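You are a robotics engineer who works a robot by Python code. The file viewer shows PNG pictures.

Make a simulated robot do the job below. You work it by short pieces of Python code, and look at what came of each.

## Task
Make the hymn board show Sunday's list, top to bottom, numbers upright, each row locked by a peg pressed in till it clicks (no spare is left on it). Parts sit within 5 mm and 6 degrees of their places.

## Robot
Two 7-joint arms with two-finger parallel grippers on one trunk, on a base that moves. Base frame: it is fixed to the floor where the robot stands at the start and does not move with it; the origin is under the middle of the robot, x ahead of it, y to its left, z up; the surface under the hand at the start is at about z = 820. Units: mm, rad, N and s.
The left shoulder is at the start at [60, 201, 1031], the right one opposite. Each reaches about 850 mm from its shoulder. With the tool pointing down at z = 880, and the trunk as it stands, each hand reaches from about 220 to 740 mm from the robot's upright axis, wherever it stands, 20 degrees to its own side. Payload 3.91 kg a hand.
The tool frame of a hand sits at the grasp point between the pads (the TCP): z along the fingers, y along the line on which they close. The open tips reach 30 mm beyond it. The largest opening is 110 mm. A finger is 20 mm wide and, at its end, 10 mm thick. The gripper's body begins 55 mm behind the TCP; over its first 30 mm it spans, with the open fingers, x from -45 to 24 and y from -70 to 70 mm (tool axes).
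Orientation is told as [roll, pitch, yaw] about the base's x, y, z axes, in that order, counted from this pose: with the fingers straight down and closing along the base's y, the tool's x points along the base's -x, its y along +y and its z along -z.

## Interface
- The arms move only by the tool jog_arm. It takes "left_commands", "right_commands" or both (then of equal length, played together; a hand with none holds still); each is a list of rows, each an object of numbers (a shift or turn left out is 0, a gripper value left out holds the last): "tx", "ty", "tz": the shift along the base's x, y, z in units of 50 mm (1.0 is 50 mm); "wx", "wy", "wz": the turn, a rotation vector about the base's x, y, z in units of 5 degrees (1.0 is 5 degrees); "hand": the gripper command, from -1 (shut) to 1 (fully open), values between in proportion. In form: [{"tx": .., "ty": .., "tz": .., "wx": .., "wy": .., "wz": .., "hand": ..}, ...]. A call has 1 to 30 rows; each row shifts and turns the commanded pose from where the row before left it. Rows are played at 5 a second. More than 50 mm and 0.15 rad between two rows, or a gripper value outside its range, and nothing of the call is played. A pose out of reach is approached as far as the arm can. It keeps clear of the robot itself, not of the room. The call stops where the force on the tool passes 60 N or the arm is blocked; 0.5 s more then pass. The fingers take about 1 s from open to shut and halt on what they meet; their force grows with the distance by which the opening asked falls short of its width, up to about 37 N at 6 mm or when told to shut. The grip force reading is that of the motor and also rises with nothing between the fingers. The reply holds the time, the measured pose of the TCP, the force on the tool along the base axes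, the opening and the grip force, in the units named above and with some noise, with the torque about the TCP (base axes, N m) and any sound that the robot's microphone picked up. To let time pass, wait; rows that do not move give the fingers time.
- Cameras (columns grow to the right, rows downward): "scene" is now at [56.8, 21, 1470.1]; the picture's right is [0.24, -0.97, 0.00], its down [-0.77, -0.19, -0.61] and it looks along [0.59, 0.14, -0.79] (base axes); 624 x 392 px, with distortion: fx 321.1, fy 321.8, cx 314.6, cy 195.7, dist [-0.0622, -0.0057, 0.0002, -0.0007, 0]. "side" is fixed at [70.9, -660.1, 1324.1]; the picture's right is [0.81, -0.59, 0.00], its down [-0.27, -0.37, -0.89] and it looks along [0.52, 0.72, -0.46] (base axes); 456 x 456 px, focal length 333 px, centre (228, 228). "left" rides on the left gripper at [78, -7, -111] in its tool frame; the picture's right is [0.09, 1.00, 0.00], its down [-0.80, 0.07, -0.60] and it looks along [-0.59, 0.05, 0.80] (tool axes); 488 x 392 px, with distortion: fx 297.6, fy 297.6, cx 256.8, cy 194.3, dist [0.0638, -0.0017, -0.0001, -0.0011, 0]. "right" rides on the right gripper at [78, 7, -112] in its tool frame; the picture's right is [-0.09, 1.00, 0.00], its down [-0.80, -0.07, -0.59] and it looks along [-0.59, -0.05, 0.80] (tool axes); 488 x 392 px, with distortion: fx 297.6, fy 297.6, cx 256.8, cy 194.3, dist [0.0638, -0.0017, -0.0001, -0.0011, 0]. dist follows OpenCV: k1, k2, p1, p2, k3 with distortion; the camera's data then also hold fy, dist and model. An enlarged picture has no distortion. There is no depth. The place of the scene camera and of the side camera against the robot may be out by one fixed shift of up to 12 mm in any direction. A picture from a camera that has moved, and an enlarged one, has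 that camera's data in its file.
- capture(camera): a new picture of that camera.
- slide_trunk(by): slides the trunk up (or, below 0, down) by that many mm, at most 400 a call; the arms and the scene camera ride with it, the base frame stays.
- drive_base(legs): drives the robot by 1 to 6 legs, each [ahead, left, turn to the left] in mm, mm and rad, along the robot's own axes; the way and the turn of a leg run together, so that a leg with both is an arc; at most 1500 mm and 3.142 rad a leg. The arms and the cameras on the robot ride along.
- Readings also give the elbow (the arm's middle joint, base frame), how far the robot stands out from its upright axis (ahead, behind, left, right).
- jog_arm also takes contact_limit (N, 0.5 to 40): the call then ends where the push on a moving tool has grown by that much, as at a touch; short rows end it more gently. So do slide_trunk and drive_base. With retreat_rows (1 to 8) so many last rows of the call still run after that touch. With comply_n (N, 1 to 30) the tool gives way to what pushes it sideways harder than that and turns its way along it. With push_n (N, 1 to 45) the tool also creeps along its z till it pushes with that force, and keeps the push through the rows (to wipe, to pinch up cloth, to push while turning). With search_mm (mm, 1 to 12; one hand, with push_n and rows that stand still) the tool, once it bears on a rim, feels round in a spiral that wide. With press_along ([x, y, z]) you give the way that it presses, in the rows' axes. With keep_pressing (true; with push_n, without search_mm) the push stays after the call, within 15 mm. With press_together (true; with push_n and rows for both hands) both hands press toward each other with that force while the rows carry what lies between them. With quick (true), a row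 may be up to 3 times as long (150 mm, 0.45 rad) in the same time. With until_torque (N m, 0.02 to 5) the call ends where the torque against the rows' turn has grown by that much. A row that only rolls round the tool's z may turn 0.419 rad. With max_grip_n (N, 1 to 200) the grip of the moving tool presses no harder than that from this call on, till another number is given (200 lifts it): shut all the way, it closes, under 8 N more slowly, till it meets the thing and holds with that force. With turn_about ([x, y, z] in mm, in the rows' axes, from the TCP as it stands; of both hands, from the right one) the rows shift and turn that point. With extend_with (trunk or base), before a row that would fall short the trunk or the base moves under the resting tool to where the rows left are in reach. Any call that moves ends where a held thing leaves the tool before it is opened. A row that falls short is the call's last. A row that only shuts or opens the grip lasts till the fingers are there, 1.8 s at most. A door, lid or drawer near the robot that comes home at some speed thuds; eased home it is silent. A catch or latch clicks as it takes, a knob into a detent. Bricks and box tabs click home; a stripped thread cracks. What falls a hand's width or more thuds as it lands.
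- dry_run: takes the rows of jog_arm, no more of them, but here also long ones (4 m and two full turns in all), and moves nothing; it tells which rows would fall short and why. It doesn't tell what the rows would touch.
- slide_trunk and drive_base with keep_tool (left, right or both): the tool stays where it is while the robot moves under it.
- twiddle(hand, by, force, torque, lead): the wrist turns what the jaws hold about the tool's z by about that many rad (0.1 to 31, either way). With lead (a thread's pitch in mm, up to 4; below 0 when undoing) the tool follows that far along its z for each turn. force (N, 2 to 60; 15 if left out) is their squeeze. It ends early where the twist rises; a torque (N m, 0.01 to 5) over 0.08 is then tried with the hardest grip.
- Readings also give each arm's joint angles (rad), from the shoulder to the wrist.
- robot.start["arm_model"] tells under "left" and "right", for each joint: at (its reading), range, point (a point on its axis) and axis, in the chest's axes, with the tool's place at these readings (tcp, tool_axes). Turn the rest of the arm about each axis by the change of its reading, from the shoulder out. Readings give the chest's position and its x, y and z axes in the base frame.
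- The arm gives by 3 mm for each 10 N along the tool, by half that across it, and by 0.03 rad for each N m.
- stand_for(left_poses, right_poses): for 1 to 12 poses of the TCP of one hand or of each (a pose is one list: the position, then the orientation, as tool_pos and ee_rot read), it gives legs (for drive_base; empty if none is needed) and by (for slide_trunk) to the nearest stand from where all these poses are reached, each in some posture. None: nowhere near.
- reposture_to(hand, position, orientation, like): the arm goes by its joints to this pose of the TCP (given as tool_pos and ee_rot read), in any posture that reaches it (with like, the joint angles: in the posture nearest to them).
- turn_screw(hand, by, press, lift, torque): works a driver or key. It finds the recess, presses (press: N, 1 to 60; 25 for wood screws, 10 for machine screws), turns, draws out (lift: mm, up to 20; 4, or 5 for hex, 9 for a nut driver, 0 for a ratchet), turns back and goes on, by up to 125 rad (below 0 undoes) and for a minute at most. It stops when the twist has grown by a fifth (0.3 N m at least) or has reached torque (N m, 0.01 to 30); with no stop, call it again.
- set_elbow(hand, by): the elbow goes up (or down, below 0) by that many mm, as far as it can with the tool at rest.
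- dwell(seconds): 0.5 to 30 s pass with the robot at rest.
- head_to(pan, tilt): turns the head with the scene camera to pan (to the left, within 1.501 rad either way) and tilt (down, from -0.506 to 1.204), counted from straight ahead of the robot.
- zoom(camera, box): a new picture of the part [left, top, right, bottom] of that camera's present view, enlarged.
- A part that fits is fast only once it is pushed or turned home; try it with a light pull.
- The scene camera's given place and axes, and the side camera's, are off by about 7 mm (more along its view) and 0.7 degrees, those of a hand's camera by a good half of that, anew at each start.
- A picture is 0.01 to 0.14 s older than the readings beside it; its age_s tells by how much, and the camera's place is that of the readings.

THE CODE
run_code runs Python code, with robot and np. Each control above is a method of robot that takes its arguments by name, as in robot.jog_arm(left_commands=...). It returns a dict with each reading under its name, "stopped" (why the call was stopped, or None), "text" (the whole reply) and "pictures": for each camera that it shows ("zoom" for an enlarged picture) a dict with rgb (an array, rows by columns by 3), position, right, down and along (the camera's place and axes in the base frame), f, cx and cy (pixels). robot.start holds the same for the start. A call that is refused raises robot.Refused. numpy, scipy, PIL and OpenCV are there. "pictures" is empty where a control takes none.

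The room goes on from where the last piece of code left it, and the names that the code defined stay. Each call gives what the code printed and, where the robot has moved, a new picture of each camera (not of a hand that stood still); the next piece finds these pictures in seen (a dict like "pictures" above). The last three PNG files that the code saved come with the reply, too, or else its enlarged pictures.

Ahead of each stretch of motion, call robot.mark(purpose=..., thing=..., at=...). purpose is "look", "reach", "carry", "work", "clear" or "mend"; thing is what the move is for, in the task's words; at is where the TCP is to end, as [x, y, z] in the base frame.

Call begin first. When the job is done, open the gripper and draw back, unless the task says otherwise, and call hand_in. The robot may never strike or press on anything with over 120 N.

Request:
begin()

```text
The code runs in /workdir/runs/start0.
t: 0.0
left_tool_pos: [392.8, 287.3, 1094.9]
left_ee_rot: [0.0, 0.001, 0.0]
left_wrist_force: [0.8, 0.1, -0.5]
left_wrist_torque: [0.0, -0.01, 0.03]
left_finger_gap: 110.0
left_finger_force: 0.0
left_joint angles: [-0.021, 0.072, 0.016, 1.677, -0.356, 1.415, 0.096]
left_elbow: [82.9, 319.2, 1349.5]
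right_tool_pos: [441.0, -64.3, 1126.1]
right_ee_rot: [0.0, -0.001, -0.002]
right_wrist_force: [0.6, 0.1, 0.7]
right_wrist_torque: [-0.02, -0.01, 0.01]
right_finger_gap: 110.0
right_finger_force: 0.0
right_joint angles: [-0.23, 0.464, 0.475, 1.372, -0.476, 1.587, 0.735]
right_elbow: [208.4, -274.3, 1328.5]
trunk travel left (down, up): [-475.0, 115.0]
robot x, y, heading: [-1.1, -2.1, 0.004]
stands out: [494.0, 287.0, 380.0, 351.0]
chest position: [1.0, 0.0, 1031.0]
chest axes: [[1.0, 0.0, -0.0016], [0.0, 1.0, -0.0004], [0.0016, 0.0004, 1.0]]
head pan, tilt: [0.237, 0.916]
at 0 s; pictures: scene, right, left, side
```

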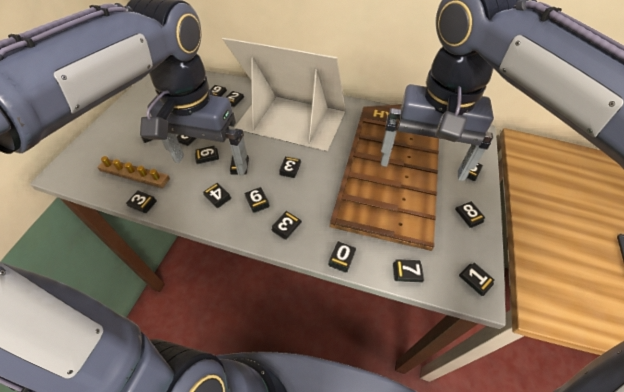

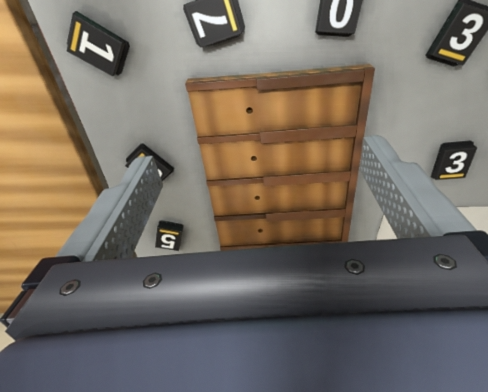

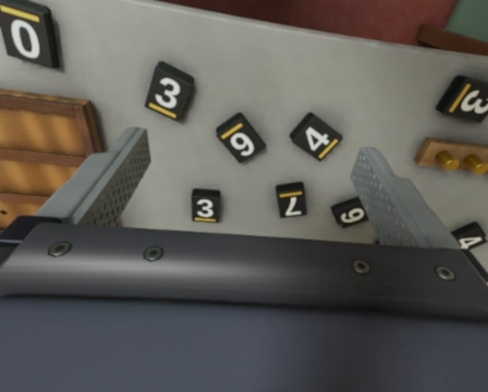

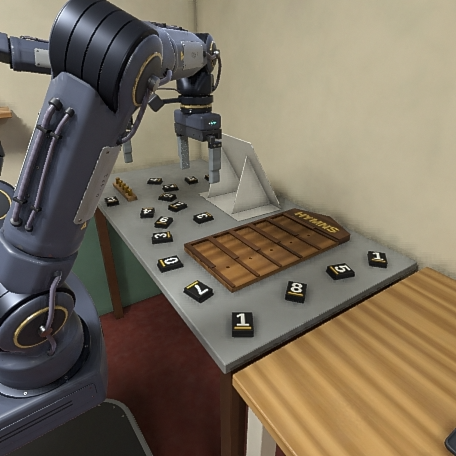

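```python
from PIL import Image
import json
print(robot.start.keys())
print({k:v for k,v in robot.start['pictures']['scene'].items() if k!='rgb'})
def save(p,name,scale=1):
    im=Image.fromarray(p['rgb'] if isinstance(p,dict) else p)
    if scale!=1: im=im.resize((int(im.width*scale),int(im.height*scale)),Image.LANCZOS)
    im.save(name)
z1=robot.zoom(camera='scene',box=[190,20,370,170]);save(z1['pictures']['zoom'],'a.png')
z2=robot.zoom(camera='scene',box=[310,90,510,310]);save(z2['pictures']['zoom'],'b.png')
z3=robot.zoom(camera='side',box=[170,120,370,320]);save(z3['pictures']['zoom'],'c.png')
print(z1['text']); print({k:v for k,v in z1['pictures']['zoom'].items() if k!='rgb'}, z1['pictures']['zoom']['rgb'].shape)
print(robot.start['arm_model'])
```

```text
dict_keys(['stopped', 'text', 't', 'left_tool_pos', 'left_ee_rot', 'left_wrist_force', 'left_wrist_torque', 'left_finger_gap', 'left_finger_force', 'left_joint angles', 'left_elbow', 'right_tool_pos', 'right_ee_rot', 'right_wrist_force', 'right_wrist_torque', 'right_finger_gap', 'right_finger_force', 'right_joint angles', 'right_elbow', 'trunk travel left (down, up)', 'robot x, y, heading', 'stands out', 'chest position', 'chest axes', 'head pan, tilt', 'pictures', 'arm_model'])
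{'position': array([  56.8,   21. , 1470.1]), 'right': array([ 2.352e-01, -9.719e-01,  1.000e-04]), 'down': array([-0.7719, -0.1868, -0.6077]), 'along': array([ 0.5906,  0.1429, -0.7942]), 'f': 321.1, 'cx': 314.6, 'cy': 195.7, 'fy': 321.8, 'dist': array([-0.0622, -0.0057,  0.0002, -0.0007,  0.    ]), 'model': 'radial', 'age_s': 0.109}
2.50 times; it has an f, cx and cy of its own
{'position': array([  56.8,   21. , 1470.1]), 'right': array([ 2.352e-01, -9.719e-01,  1.000e-04]), 'down': array([-0.7719, -0.1868, -0.6077]), 'along': array([ 0.5906,  0.1429, -0.7942]), 'f': 803.2, 'cx': 401.6, 'cy': 452.5, 'age_s': 0.109} (388, 624, 3)
{'left': {'at': [-0.02147, 0.07103, 0.01588, 1.67779, -0.35535, 1.41599, 0.09669], 'range': [[-2.25147, 2.25147], [-1.46608, 2.05949], [-2.56563, 2.56563], [0.03491, 2.6529], [-2.86234, 2.86234], [-2.00713, 2.00713], [-3.00197, 3.00197]], 'point': [[58.6, 145.8, -150.8], [58.4, 201.0, 0.4], [65.4, 235.4, 95.5], [81.9, 315.9, 317.4], [180.1, 306.4, 302.2], [388.8, 286.2, 269.9], [389.0, 286.3, 199.9]], 'axis': [[-0.0015, 0.3425, 0.9395], [0.022, 0.9393, -0.3424], [-0.0695, -0.3402, -0.9378], [0.0378, 0.9385, -0.3432], [-0.9838, 0.0952, 0.1521], [0.0964, 0.9953, 0.0006], [-0.0022, -0.0004, 1.0]], 'slides': [False, False, False, False, False, False, False], 'tcp': [389.3, 286.3, 64.9], 'tool_axes': [[-1.0, -0.0001, -0.0022], [-0.0001, 1.0, 0.0004], [0.0022, 0.0004, -1.0]]}, 'right': {'at': [-0.22951, 0.46461, 0.47543, 1.372, -0.47578, 1.58616, 0.73426], 'range': [[-2.25147, 2.25147], [-1.46608, 2.05949], [-2.56563, 2.56563], [0.03491, 2.6529], [-2.86234, 2.86234], [-2.00713, 2.00713], [-3.00197, 3.00197]], 'point': [[58.6, -146.6, -150.9], [58.4, -201.9, 0.2], [102.5, -223.3, 89.0], [205.4, -273.2, 296.1], [279.6, -206.4, 297.9], [437.2, -64.4, 301.7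], [437.4, -64.4, 231.7]], 'axis': [[0.0015, 0.3433, -0.9392], [-0.228, 0.9146, 0.334], [0.435, -0.2112, 0.8753], [-0.6014, 0.6553, 0.457], [0.7428, 0.6693, 0.0179], [-0.6694, 0.7429, -0.0011], [0.0025, 0.0008, -1.0]], 'slides': [False, False, False, False, False, False, False], 'tcp': [437.7, -64.3, 96.7], 'tool_axes': [[-1.0, 0.0009, -0.0025], [0.0009, 1.0, 0.0008], [0.0025, 0.0008, -1.0]]}}
at 0 s; pictures: a.png, b.png, c.png
```

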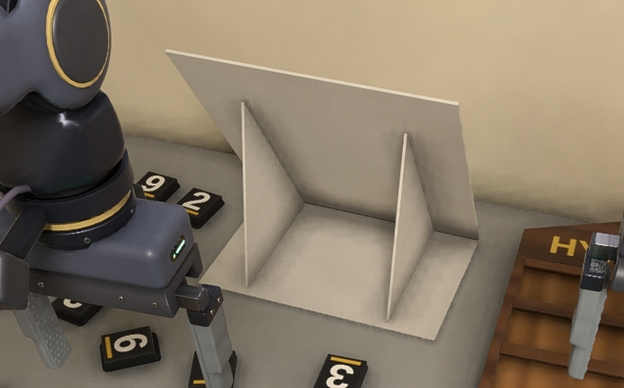

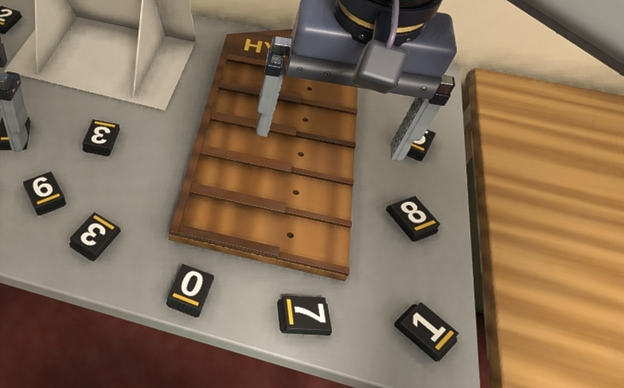

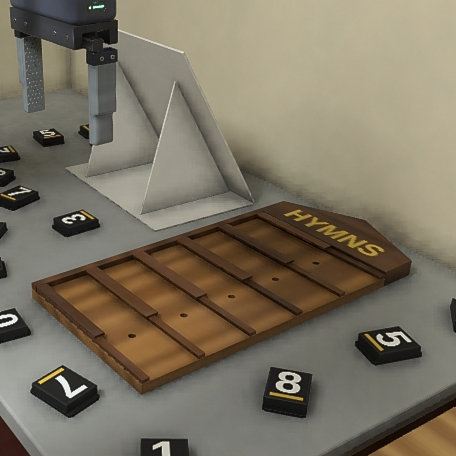

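```python
z1=robot.zoom(camera='scene',box=[80,120,200,220]);save(z1['pictures']['zoom'],'a.png')
z2=robot.zoom(camera='side',box=[100,150,220,270]);save(z2['pictures']['zoom'],'b.png')
z3=robot.zoom(camera='side',box=[180,220,280,320]);save(z3['pictures']['zoom'],'c.png')
```

```text
at 0 s; pictures: a.png, b.png, c.png
```

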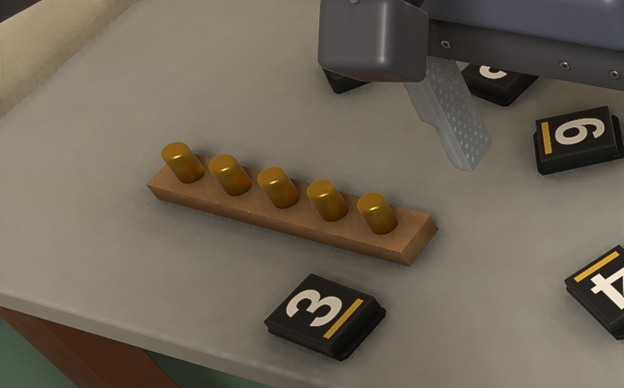

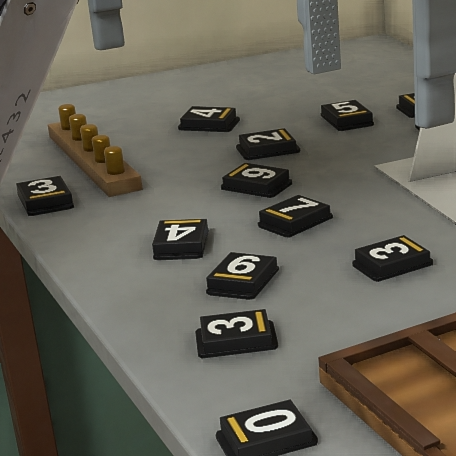

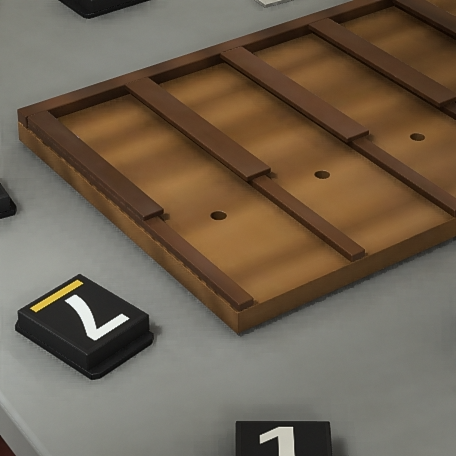

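```python
import cv2
from scipy.spatial.transform import Rotation as Rot
np.set_printoptions(precision=1,suppress=True,linewidth=150)
def Kof(p):
    return np.array([[p['f'],0,p['cx']],[0,p.get('fy',p['f']),p['cy']],[0,0,1.]]), np.array(p.get('dist',np.zeros(5)),float)
def Rof(p): return np.array([p['right'],p['down'],p['along']],float)
def ray(p,uv):
    K,d=Kof(p); uv=np.array(uv,float).reshape(-1,1,2)
    n=cv2.undistortPoints(uv,K,d).reshape(-1,2)
    v=np.c_[n,np.ones(len(n))]@Rof(p)
    return v/np.linalg.norm(v,axis=1,keepdims=True)
def onz(p,uv,z):
    v=ray(p,uv); o=np.array(p['position'],float)
    r=o+v*((z-o[2])/v[:,2])[:,None]
    return r[0] if np.array(uv).ndim==1 else r
def proj(p,X):
    K,d=Kof(p); X=np.array(X,float); one=X.ndim==1
    c=(X.reshape(-1,3)-p['position'])@Rof(p).T
    uv,_=cv2.projectPoints(c,np.zeros(3),np.zeros(3),K,d)
    uv=uv.reshape(-1,2)
    return uv[0] if one else uv
def tri(obs):
    A=np.zeros((3,3));b=np.zeros(3)
    for p,uv in obs:
        v=ray(p,uv)[0];M=np.eye(3)-np.outer(v,v);A+=M;b+=M@p['position']
    X=np.linalg.solve(A,b)
    return X,[float(np.linalg.norm(np.cross(X-p['position'],ray(p,uv)[0]))) for p,uv in obs]
def ortho(p,x0,x1,y0,y1,z,s=2):
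    # top view: up = +x, left = +y
    xs=x1-(np.arange(int((x1-x0)*s))+.5)/s; ys=y1-(np.arange(int((y1-y0)*s))+.5)/s
    Y,X=np.meshgrid(ys,xs); P=np.stack([X,Y,np.full_like(X,z)],-1).reshape(-1,3)
    c=(P-p['position'])@Rof(p).T
    K,d=Kof(p); x=c[:,0]/c[:,2];y=c[:,1]/c[:,2];r2=x*x+y*y
    k=1+d[0]*r2+d[1]*r2*r2+d[4]*r2**3
    u=K[0,0]*(x*k+2*d[2]*x*y+d[3]*(r2+2*x*x))+K[0,2]; v=K[1,1]*(y*k+d[2]*(r2+2*y*y)+2*d[3]*x*y)+K[1,2]
    bad=(c[:,2]<1)|(r2>2.5); u[bad]=-10
    return cv2.remap(p['rgb'],u.reshape(X.shape).astype(np.float32),v.reshape(X.shape).astype(np.float32),cv2.INTER_CUBIC)
def grid(img,x0,x1,y0,y1,s,step=50):
    img=img.copy()
    for x in np.arange(np.ceil(x0/step)*step,x1,step):
        r=int((x1-x)*s); cv2.line(img,(0,r),(12,r),(0,255,255),1); cv2.putText(img,str(int(x)),(14,r+4),0,0.4,(0,255,255),1)
        for y in np.arange(np.ceil(y0/step)*step,y1,step):
            c=int((y1-y)*s); cv2.drawMarker(img,(c,r),(0,255,255),cv2.MARKER_CROSS,5,1)
    for y in np.arange(np.ceil(y0/step)*step,y1,step):
        c=int((y1-y)*s); cv2.putText(img,str(int(y)),(c-12,12),0,0.4,(0,255,255),1)
    return img
S0=robot.start['pictures']
zA=robot.zoom(camera='scene',box=[190,20,370,170])['pictures']['zoom']
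zC=robot.zoom(camera='side',box=[170,120,370,320])['pictures']['zoom']
print('card top right',tri([(zA,(458,103)),(zC,(184,52))]))
print('card bottom right',tri([(zA,(478,239)),(zC,(254,204))]))
print('base front right',tri([(zA,(434,340)),(zC,(127,231))]))
print('base front left',tri([(zA,(199,281)),(zC,(66,168))]))
print('gusset top',tri([(zA,(405,134)),(zC,(176,81))]))
print('card top left',onz(zA,(167,50),1010))
print('wall', onz(zA,[(130,135),(235,155),(500,203),(600,218)],820))
save(grid(ortho(S0['scene'],200,800,-400,700,830,1.3),200,800,-400,700,1.3),'a.png')
save(grid(ortho(S0['side'],200,800,-400,700,830,1.3),200,800,-400,700,1.3),'b.png')
```

```text
card top right (array([ 741.4,  134.7, 1083.3]), [1.9520637269467935, 1.952063726947068])
card bottom right (array([889.6, 123.5, 822.5]), [2.890204730202583, 2.89020473020276])
base front right (array([655.3, 134.1, 849.2]), [15.378868699888972, 15.378868699889106])
base front left (array([730.6, 437.3, 821.8]), [3.7144694868104615, 3.7144694868107186])
gusset top (array([ 775.9,  192. , 1025. ]), [1.658071463126603, 1.6580714631267426])
card top left [ 910.6  509.9 1010. ]
wall [[1014.6  661.   820. ]
 [1002.3  493.5  820. ]
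 [ 979.4  108.9  820. ]
 [ 978.1  -23.9  820. ]]
at 0 s; pictures: a.png, b.png
```

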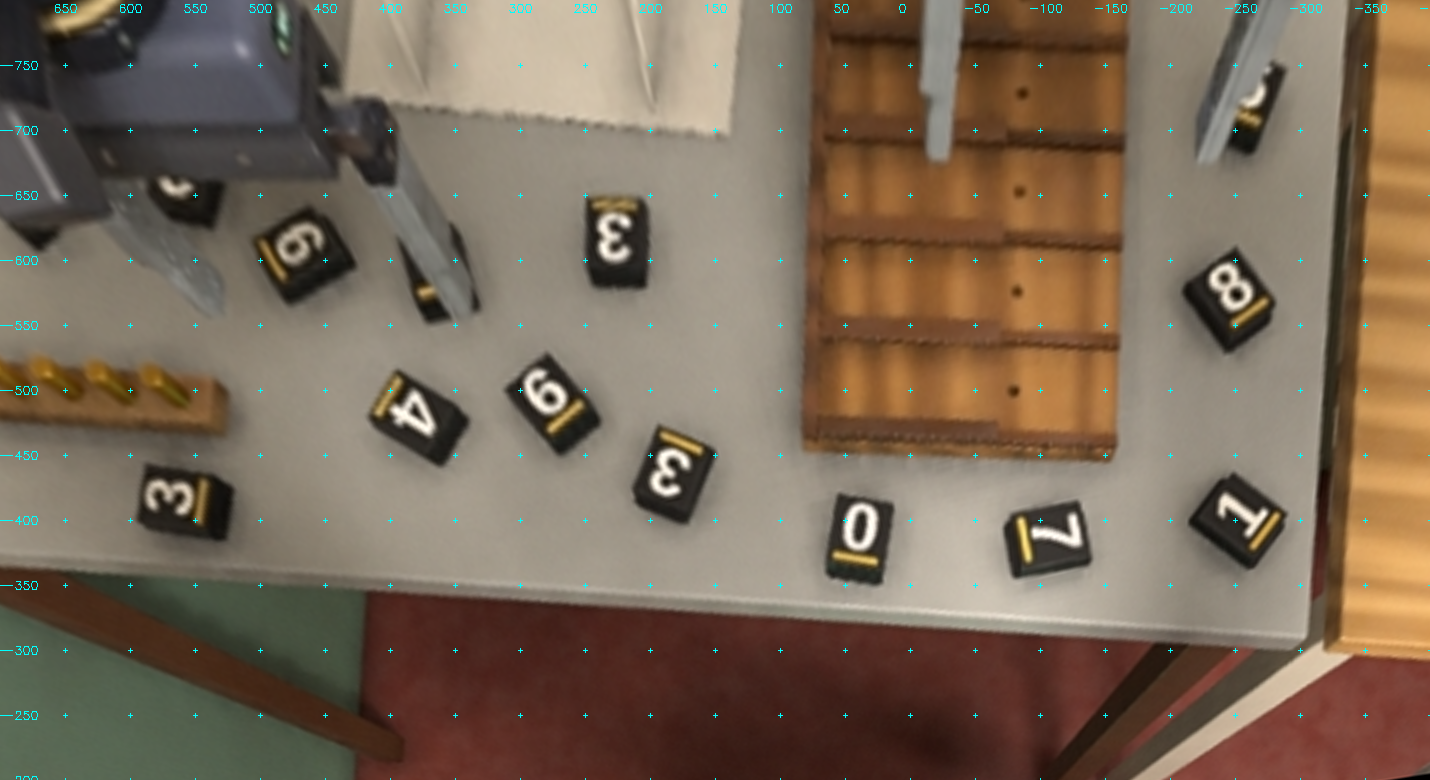

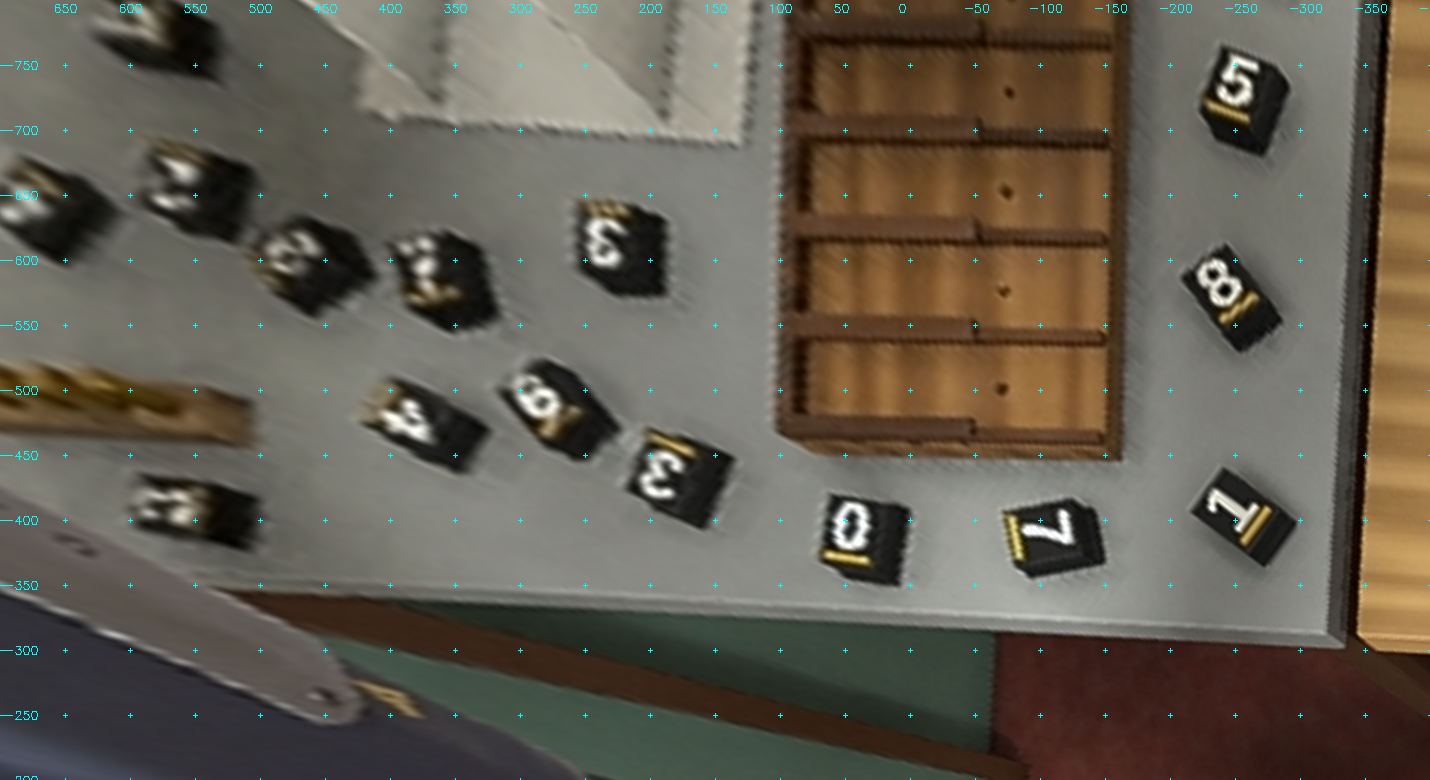

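```python
zs1=robot.zoom(camera='side',box=[175,245,251,321])['pictures']['zoom'];save(zs1,'a.png',2)
zs2=robot.zoom(camera='right',box=[170,0,290,96])['pictures']['zoom'];save(zs2,'b.png',2)
zs3=robot.zoom(camera='right',box=[180,50,380,210])['pictures']['zoom'];save(zs3,'c.png',2)
```

```text
at 0 s; pictures: a.png, b.png, c.png
```

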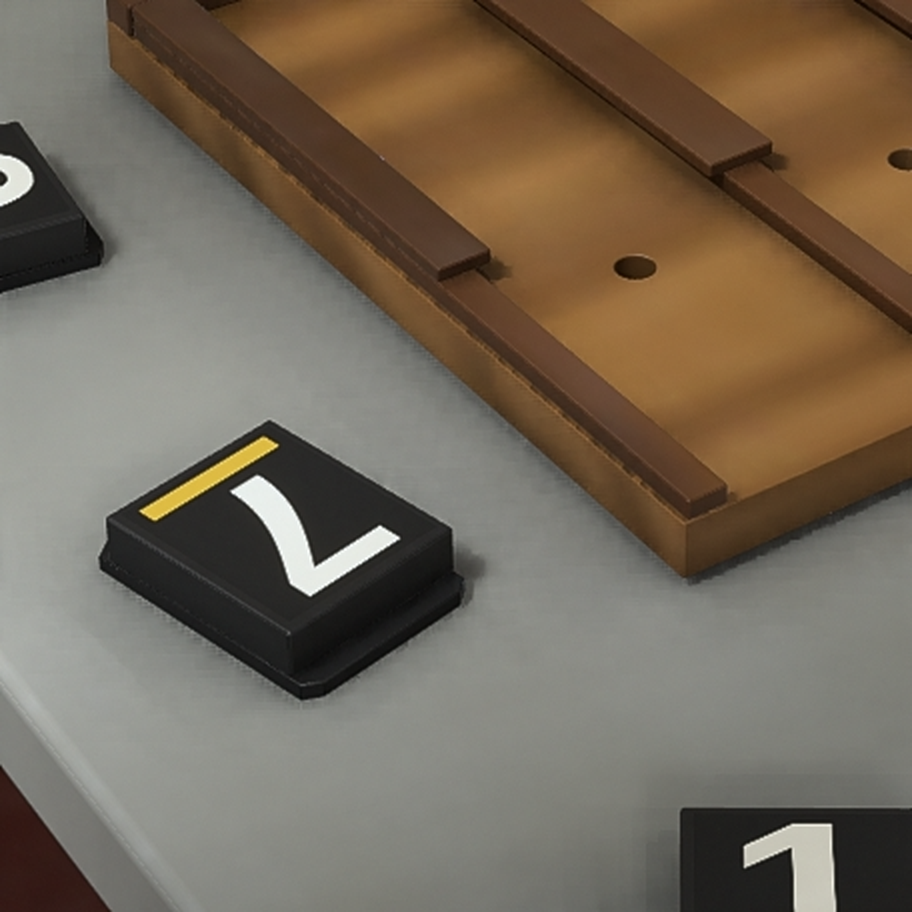

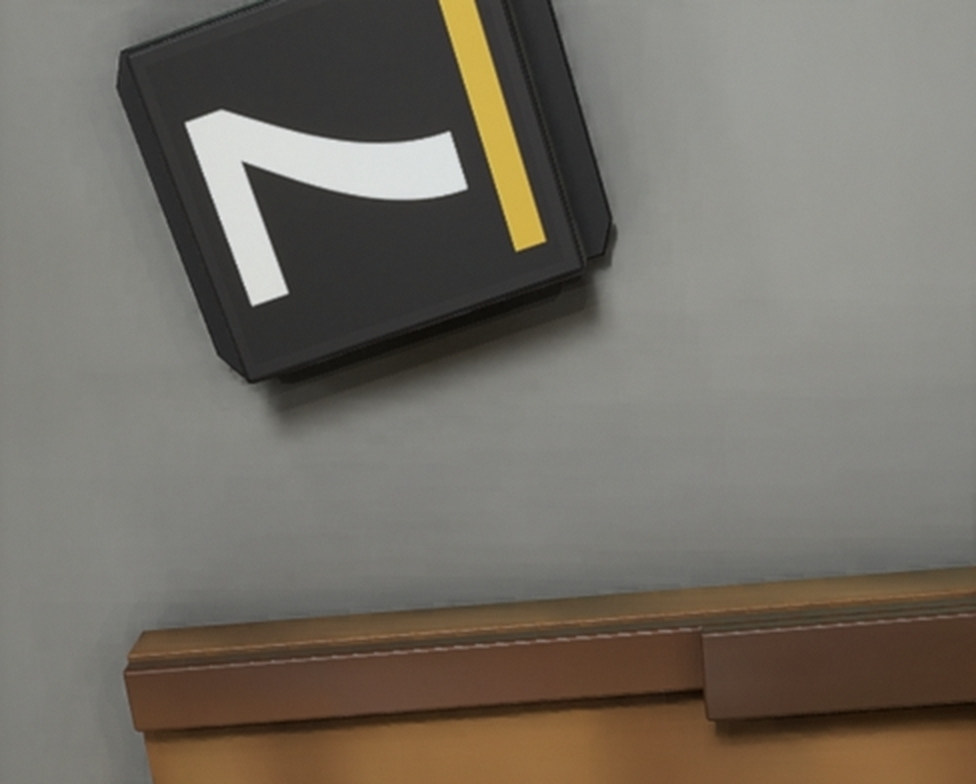

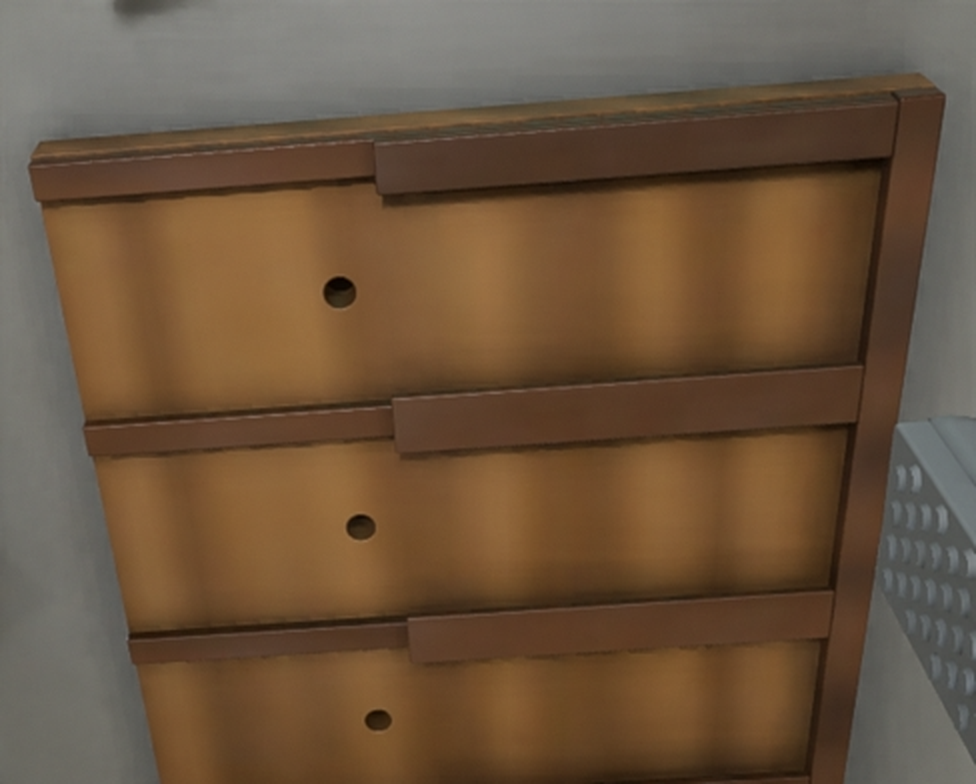

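```python
def h2(uv,s=2): return (np.array(uv,float)+.5)/s-.5
def height(p,bot,top,zb):
    B=onz(p,bot,zb); v=ray(p,top)[0]; o=p['position']
    t=np.dot(B[:2]-o[:2],v[:2])/np.dot(v[:2],v[:2]); return B,(o+t*v)[2]-zb
print('board',height(zs1,h2((686,577)),h2((686,520)),820))
print('rail',height(zs1,h2((689,517)),h2((689,501)),834))
print('lip',height(zs1,h2((441,279)),h2((441,268)),839))
print('tile body',height(zs1,h2((290,673)),h2((290,632)),824))
print('tile flange',height(zs1,h2((322,695)),h2((322,682)),820))
print('wall',height(zs1,h2((128,33)),h2((128,3)),834))
T=onz(zs1,h2([(290,632),(452,526),(268,421),(108,517)]),835); print(T,[np.linalg.norm(T[i]-T[i-1]) for i in range(4)])
# triangulate
print('hole',tri([(zs1,h2((635,267))),(zs3,h2((339,292)))]))
print('board corner bottom',tri([(zs1,h2((686,577))),(zs2,h2((143,632)))]))
print('rail end top',tri([(zs1,h2((689,501))),(zs2,h2((125,671)))]))
print('lip end top',tri([(zs1,h2((441,268))),(zs2,h2((703,634)))]))
print('7 corner',tri([(zs1,h2((399,538))),(zs2,h2((252,306)))]))
print('bar corner',tri([(zs1,h2((279,446))),(zs2,h2((546,241)))]))
print('holes',onz(zs3,h2([(339,292),(360,526),(378,719)]),834))
print('lip',onz(zs3,h2([(375,143),(380,196),(897,96),(893,157),(393,398),(397,453),(862,366),(858,422),(408,619),(411,662),(833,591),(829,637)]),842))
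print('rail',onz(zs3,h2([(30,167),(36,202),(84,427),(89,456),(128,639),(132,663)]),839))
print('flange',onz(zs2,h2([(117,87),(217,355),(612,222),(602,256)]),824))
print('body',onz(zs2,h2([(125,50),(250,381),(582,265)]),835))
```

```text
board (array([ 452.9, -155.1,  820. ]), np.float64(14.080383395756144))
rail (array([ 454. , -154.6,  834. ]), np.float64(3.9141861161210727))
lip (array([456.4, -63.2, 839. ]), np.float64(2.8144629074948853))
tile body (array([ 371.7, -137.6,  824. ]), np.float64(9.846114359899843))
tile flange (array([ 375.7, -142.5,  820. ]), np.float64(3.1482919580425914))
wall (array([457.6,  72.9, 834. ]), np.float64(8.240251353480971))
[[ 371.4 -139.   835. ]
 [ 414.  -130.4  835. ]
 [ 402.9  -79.8  835. ]
 [ 361.   -88.1  835. ]] [np.float64(52.01284677713744), np.float64(43.48985020593006), np.float64(51.86482927530193), np.float64(42.73544346588351)]
hole (array([506.2, -77.7, 834.2]), [8.096271656785646, 8.096271656785538])
board corner bottom (array([ 461.9, -155.7,  820.3]), [8.232601070961278, 8.232601070961293])
rail end top (array([ 462.8, -155.4,  838.6]), [8.273602859628253, 8.273602859628275])
lip end top (array([464.9, -63.8, 842. ]), [7.745271158469304, 7.74527115846942])
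7 corner (array([ 414. , -126. ,  832.5]), [8.437005678444622, 8.437005678444603])
bar corner (array([411.4, -82.4, 828.7]), [6.85048502576862, 6.850485025768592])
holes [[514.4 -80.7 834. ]
 [590.3 -82.  834. ]
 [666.6 -83.  834. ]]
lip [[472.2 -66.6 842. ]
 [486.  -66.5 842. ]
 [472.5  68.  842. ]
 [487.9  68.8 842. ]
 [544.3 -67.8 842. ]
 [562.  -68.1 842. ]
 [546.4  67.  842. ]
 [564.   67.7 842. ]
 [621.2 -69.3 842. ]
 [638.1 -69.6 842. ]
 [622.6  66.  842. ]
 [640.3  66.4 842. ]]
rail [[ 471.1 -158.7  839. ]
 [ 480.3 -159.2  839. ]
 [ 546.8 -160.1  839. ]
 [ 556.3 -160.5  839. ]
 [ 622.8 -161.4  839. ]
 [ 632.4 -161.9  839. ]]
flange [[ 393.2 -144.9  824. ]
 [ 429.4 -137.8  824. ]
 [ 416.8  -75.4  824. ]
 [ 421.1  -77.4  824. ]]
body [[ 388.1 -140.4  835. ]
 [ 431.5 -131.4  835. ]
 [ 420.5  -79.8  835. ]]
at 0 s; pictures: none, as the robot has not moved
```

```python
zb=robot.zoom(camera='side',box=[0,216,240,456])['pictures']['zoom'];save(zb,'a.png',2)
zc=robot.zoom(camera='scene',box=[100,200,500,392])['pictures']['zoom'];save(zc,'b.png',1.5)
for name,L,R in [('look90',[[780,285,1180,0,0,1.57]],None),('look-90',[[780,285,1180,0,0,-1.57]],None),
   ('topL',[[815,-115,852,0,0,0]],None),('topR',None,[[815,-115,852,0,0,0]]),
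   ('peg+top',[[815,-85,870,0,0,0],[490,560,870,0,0,0]],None),
   ('peg5+top',[[815,-85,870,0,0,0],[500,700,870,0,0,0]],None)]:
    kw={}
    if L: kw['left_poses']=L
    if R: kw['right_poses']=R
    try: print(name,robot.stand_for(**kw)['text'])
    except Exception as e: print(name,e)
print(onz(S0['scene'],[(33,186),(503,327),(498,130)],820))
```

```text
look90 legs: [[300.0, 75.0, 0.0]]
by: 100.0
look-90 legs: [[300.0, 75.0, 0.0]]
by: 100.0
topL legs: [[375.0, 75.0, 0.0], [0.0, 0.0, -0.262]]
by: 100.0
topR legs: [[300.0, 75.0, 0.0]]
by: 100.0
peg+top legs: [[375.0, 75.0, 0.0]]
by: 100.0
peg5+top legs: [[375.0, 75.0, 0.0]]
by: 100.0
[[ 389.8  903.6  820. ]
 [ 308.5 -305.8  820. ]
 [ 925.  -357.4  820. ]]
at 0 s; pictures: scene, side, a.png, b.png
```

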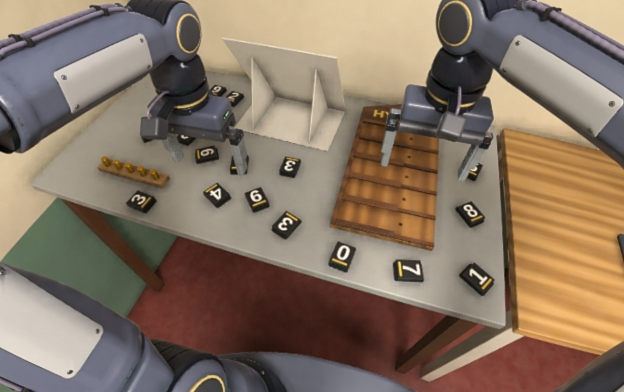

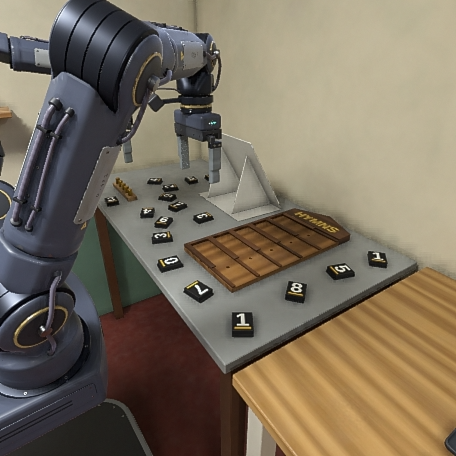

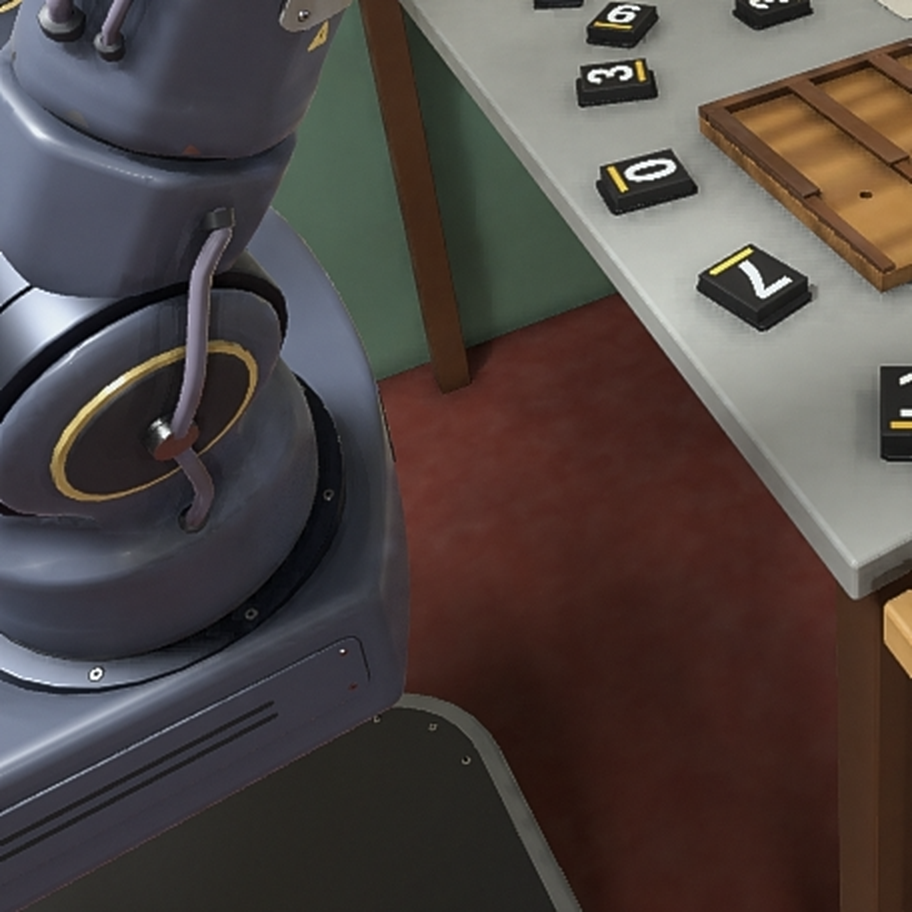

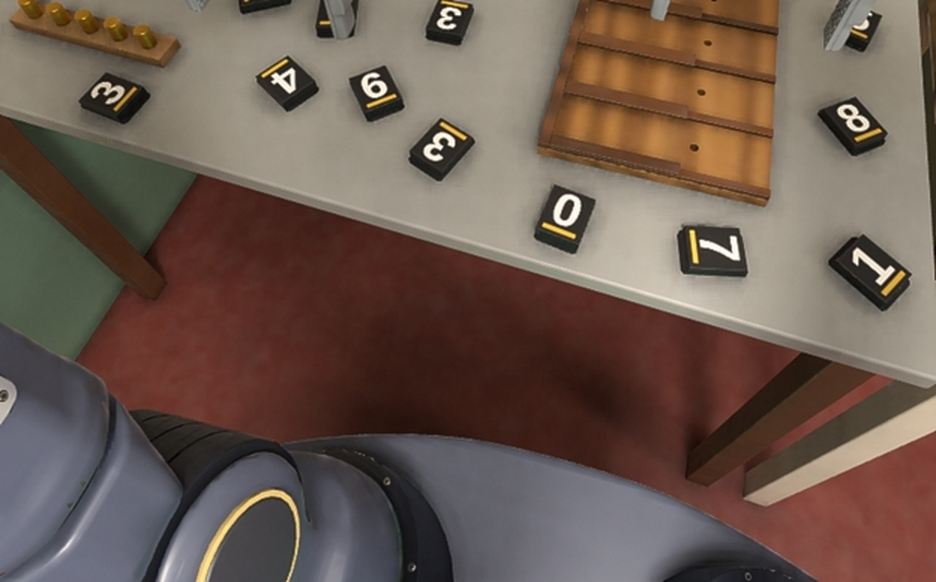

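```python
for x in (640,680,720,750,780,815):
    print(x,robot.stand_for(right_poses=[[x,-115,852,0,0,0]])['text'].replace('\n',' '),'|',robot.stand_for(left_poses=[[x,285,852,0,0,0]])['text'].replace('\n',' '))
for x in (640,700,740):
    print(x,robot.stand_for(left_poses=[[x,285,1180,0,0,1.57]])['text'].replace('\n',' '))
AM=robot.start['arm_model']
def fk(h,q,full=False):
    m=AM[h];R=np.eye(3);t=np.zeros(3);pts=[]
    for i in range(7):
        a=np.array(m['axis'][i]);a=a/np.linalg.norm(a);p=np.array(m['point'][i])
        pts.append(R@p+t)
        Ri=Rot.from_rotvec(a*(q[i]-m['at'][i])).as_matrix()
        t=R@(p-Ri@p)+t;R=R@Ri
    P=R@np.array(m['tcp'])+t;A=R@np.array(m['tool_axes']).T
    return (P,A,pts) if full else (P,A)
R0=np.diag([-1.,1,-1])
def Rrpy(r): return Rot.from_euler('xyz',r).as_matrix()@R0
for h in ('left','right'):
    P,A,pts=fk(h,robot.start[h+'_joint angles'],True);print(P+robot.start['chest position'],np.linalg.norm(pts[3]-pts[1]),np.linalg.norm(pts[5]-pts[3]))
# chest outline
print(onz(zb,h2([(405,695),(0,910)]),770), onz(zb,h2([(400,695),(490,735),(580,905)]),250))
```

```text
640 legs: [[75.0, 0.0, 0.0]] by: 0.0 | legs: [[75.0, 0.0, 0.0]] by: 0.0
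680 legs: [[75.0, 0.0, 0.0], [0.0, 0.0, 0.262]] by: 0.0 | legs: [[75.0, 0.0, 0.0], [0.0, 0.0, -0.262]] by: 0.0
720 legs: [[150.0, 75.0, 0.0]] by: 100.0 | legs: [[150.0, 75.0, 0.0]] by: 100.0
750 legs: [[225.0, 75.0, 0.0]] by: 100.0 | legs: [[225.0, 75.0, 0.0]] by: 100.0
780 legs: [[225.0, 75.0, 0.0]] by: 100.0 | legs: [[225.0, 75.0, 0.0]] by: 100.0
815 legs: [[300.0, 75.0, 0.0]] by: 100.0 | legs: [[300.0, 75.0, 0.0]] by: 100.0
640 legs: [[150.0, 0.0, 0.0]] by: 100.0
700 legs: [[225.0, 75.0, 0.0]] by: 100.0
740 legs: [[225.0, 75.0, 0.0]] by: 100.0
[ 390.8  286.5 1095.8] 337.998905325441 311.97107237725885
[ 438.6  -64.5 1127.9] 338.008135994971 312.02570406936115
[[ 125.6 -212.2  770. ]
 [ -40.2 -210.1  770. ]] [[173.2 210.9 250. ]
 [225.5 123.9 250. ]
 [229.1 -56.8 250. ]]
at 0 s; pictures: scene, side
```

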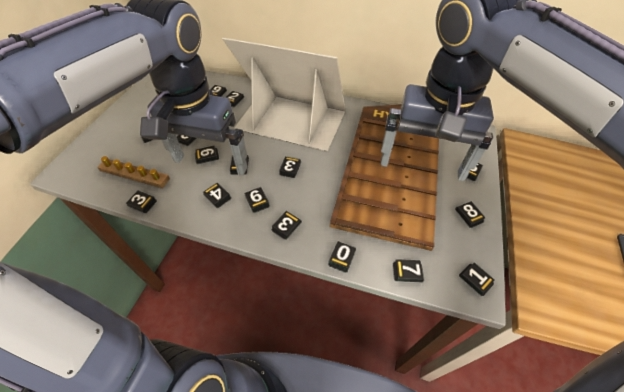

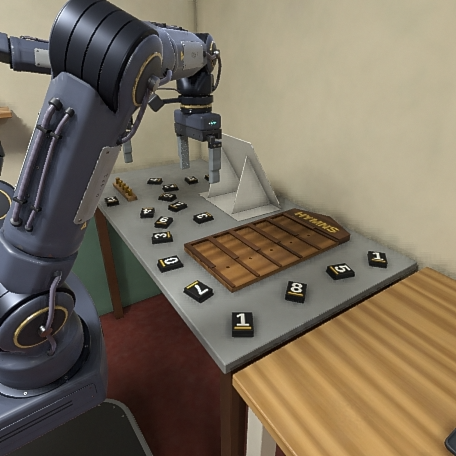

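```python
from scipy.spatial.transform import Slerp
LOG=[]
ST=dict(robot.start)
def upd(r):
    global ST
    for k,v in r.items():
        if k not in('pictures','text'): ST[k]=v
    return r
def pose(h): return np.array(ST[h+'_tool_pos'],float),Rrpy(ST[h+'_ee_rot'])
def Ry(yaw_deg,pitch=0,roll=0): return Rrpy(np.radians([roll,pitch,yaw_deg]))
def brief(r,h=None):
    hs=[h] if h else ['left','right']
    s='t=%.1f stop=%s'%(r['t'],r['stopped'])
    for h in hs:
        s+=' | %s p=%s rpy=%s F=%s gap=%.1f gf=%.1f'%(h[0],np.array(r[h+'_tool_pos']),np.degrees(r[h+'_ee_rot']),np.array(r[h+'_wrist_force']),r[h+'_finger_gap'],r[h+'_finger_force'])
    print(s)
robot.mark(purpose='look',thing="Sunday's list on the card",at=[543,347,1205])
r=upd(robot.slide_trunk(by=110));brief(r)
r=upd(robot.drive_base(legs=[[150,60,0]]));print(r['text'])
```

```text
t=1.9 stop=None | l p=[ 393.4  287.7 1203.2] rpy=[-0.1  0.1  0. ] F=[-0.6  0.6  0.1] gap=110.0 gf=0.1 | r p=[ 440.6  -62.6 1236. ] rpy=[ 0.   0.1 -0.1] F=[ 0.5 -0.6  0.1] gap=110.0 gf=0.0
t: 3.9
left_tool_pos: [540.7, 344.5, 1205.0]
left_ee_rot: [-0.001, 0.003, -0.004]
left_wrist_force: [-0.8, 0.4, 0.6]
left_wrist_torque: [0.03, 0.01, -0.03]
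left_finger_gap: 110.0
left_finger_force: 0.2
left_joint angles: [-0.037, 0.07, 0.002, 1.67, -0.353, 1.426, 0.094]
left_elbow: [234.0, 372.7, 1456.0]
right_tool_pos: [588.1, -7.2, 1236.4]
right_ee_rot: [0.001, 0.002, -0.005]
right_wrist_force: [-0.2, 0.1, -0.4]
right_wrist_torque: [0.0, -0.02, -0.03]
right_finger_gap: 110.0
right_finger_force: 0.0
right_joint angles: [-0.229, 0.464, 0.48, 1.365, -0.476, 1.597, 0.735]
right_elbow: [350.9, -215.2, 1434.0]
trunk travel left (down, up): [-582.0, 8.0]
robot x, y, heading: [147.2, 57.6, -0.002]
stands out: [494.0, 287.0, 380.0, 351.0]
chest position: [148.6, 58.7, 1138.6]
chest axes: [[1.0, -0.0041, -0.0014], [0.0041, 1.0, -0.0004], [0.0014, 0.0004, 1.0]]
head pan, tilt: [0.237, 0.916]
at 4 s; pictures: scene, right, left, side
```

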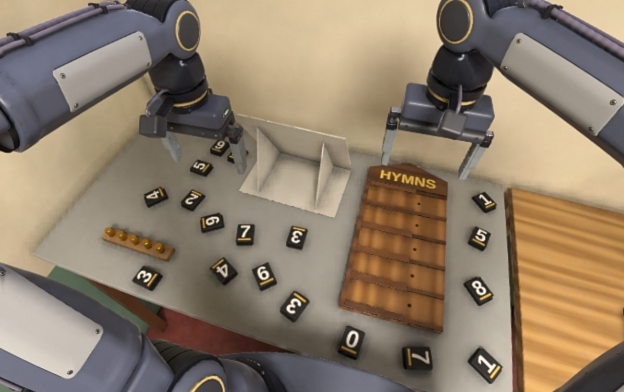

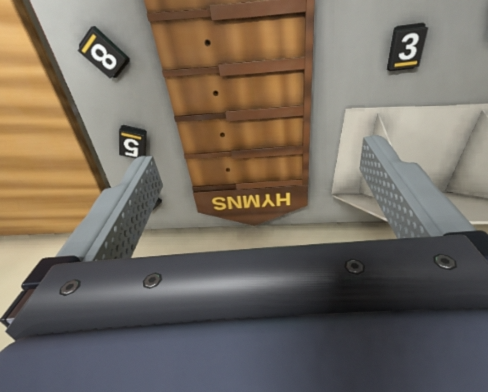

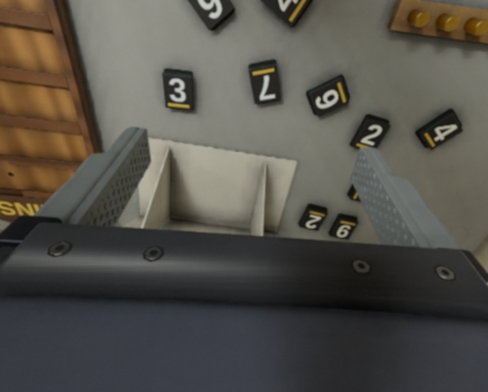

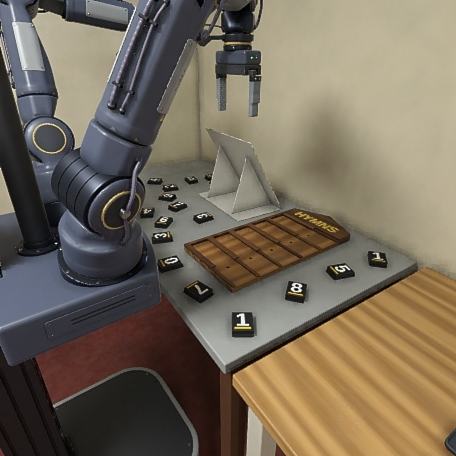

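```python
import time
SZ={'scene':(624,392),'side':(456,456),'left':(488,392),'right':(488,392)}
def mosaic(cam,box,k=4):
    W,H=SZ[cam]; bw,bh=W/k,H/k
    l,t,r,b=box
    nx=max(1,int(np.ceil((r-l-bw)/(bw*0.8)))+1); ny=max(1,int(np.ceil((b-t-bh)/(bh*0.8)))+1)
    Z=[]
    for y in (np.linspace(t,b-bh,ny) if ny>1 else [min(t,H-bh)]):
        for x in (np.linspace(l,r-bw,nx) if nx>1 else [min(l,W-bw)]):
            Z.append(robot.zoom(camera=cam,box=[float(x),float(y),float(x+bw),float(y+bh)])['pictures']['zoom'])
    f=np.median([z['f'] for z in Z])
    xs=[];ys=[]
    for z in Z:
        h,w=z['rgb'].shape[:2]
        xs+=[(-z['cx'])/z['f'],(w-1-z['cx'])/z['f']];ys+=[(-z['cy'])/z['f'],(h-1-z['cy'])/z['f']]
    cx=-min(xs)*f;cy=-min(ys)*f;Wm=int((max(xs)-min(xs))*f)+1;Hm=int((max(ys)-min(ys))*f)+1
    acc=np.zeros((Hm,Wm,3),np.float32);wt=np.zeros((Hm,Wm),np.float32)
    for z in Z:
        s=f/z['f'];M=np.array([[s,0,cx-s*z['cx']],[0,s,cy-s*z['cy']]])
        h,w=z['rgb'].shape[:2]
        ww=np.outer(np.minimum(np.arange(h),np.arange(h)[::-1]),np.minimum(np.arange(w),np.arange(w)[::-1])).astype(np.float32)
        a=cv2.warpAffine(z['rgb'].astype(np.float32),M,(Wm,Hm),flags=cv2.INTER_LINEAR);w2=cv2.warpAffine(ww,M,(Wm,Hm))
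        acc+=a*w2[...,None];wt+=w2
    img=(acc/np.maximum(wt,1e-6)[...,None]).clip(0,255).astype(np.uint8)
    out={kk:np.mean([z[kk] for z in Z],0) for kk in('position','right','down','along')}
    out.update(rgb=img,f=f,cx=cx,cy=cy,cam=cam,st={k_:v for k_,v in ST.items() if k_!='arm_model'},n=len(Z),sp=np.std([z['position'] for z in Z],0))
    return out
t0=time.time()
V={}
V['sc1']=mosaic('scene',[90,120,520,392],4)
V['r1']=mosaic('right',[60,0,450,240],4)
V['l1']=mosaic('left',[0,0,488,250],4)
V['sd1']=mosaic('side',[140,160,410,350],5)
print(time.time()-t0,[(k,v['n'],v['rgb'].shape,v['sp']) for k,v in V.items()])
save(grid(ortho(V['sc1'],330,980,-350,780,833.5,1.3),330,980,-350,780,1.3),'a.png')
save(V['r1'],'b.png',0.8);save(V['l1'],'c.png',0.7)
```

```text
32.617501735687256 [('sc1', 16, (1098, 1774, 3), array([0., 0., 0.])), ('r1', 12, (953, 1550, 3), array([0., 0., 0.])), ('l1', 15, (995, 1913, 3), array([0., 0., 0.])), ('sd1', 12, (949, 1350, 3), array([0., 0., 0.]))]
at 4 s; pictures: a.png, b.png, c.png
```

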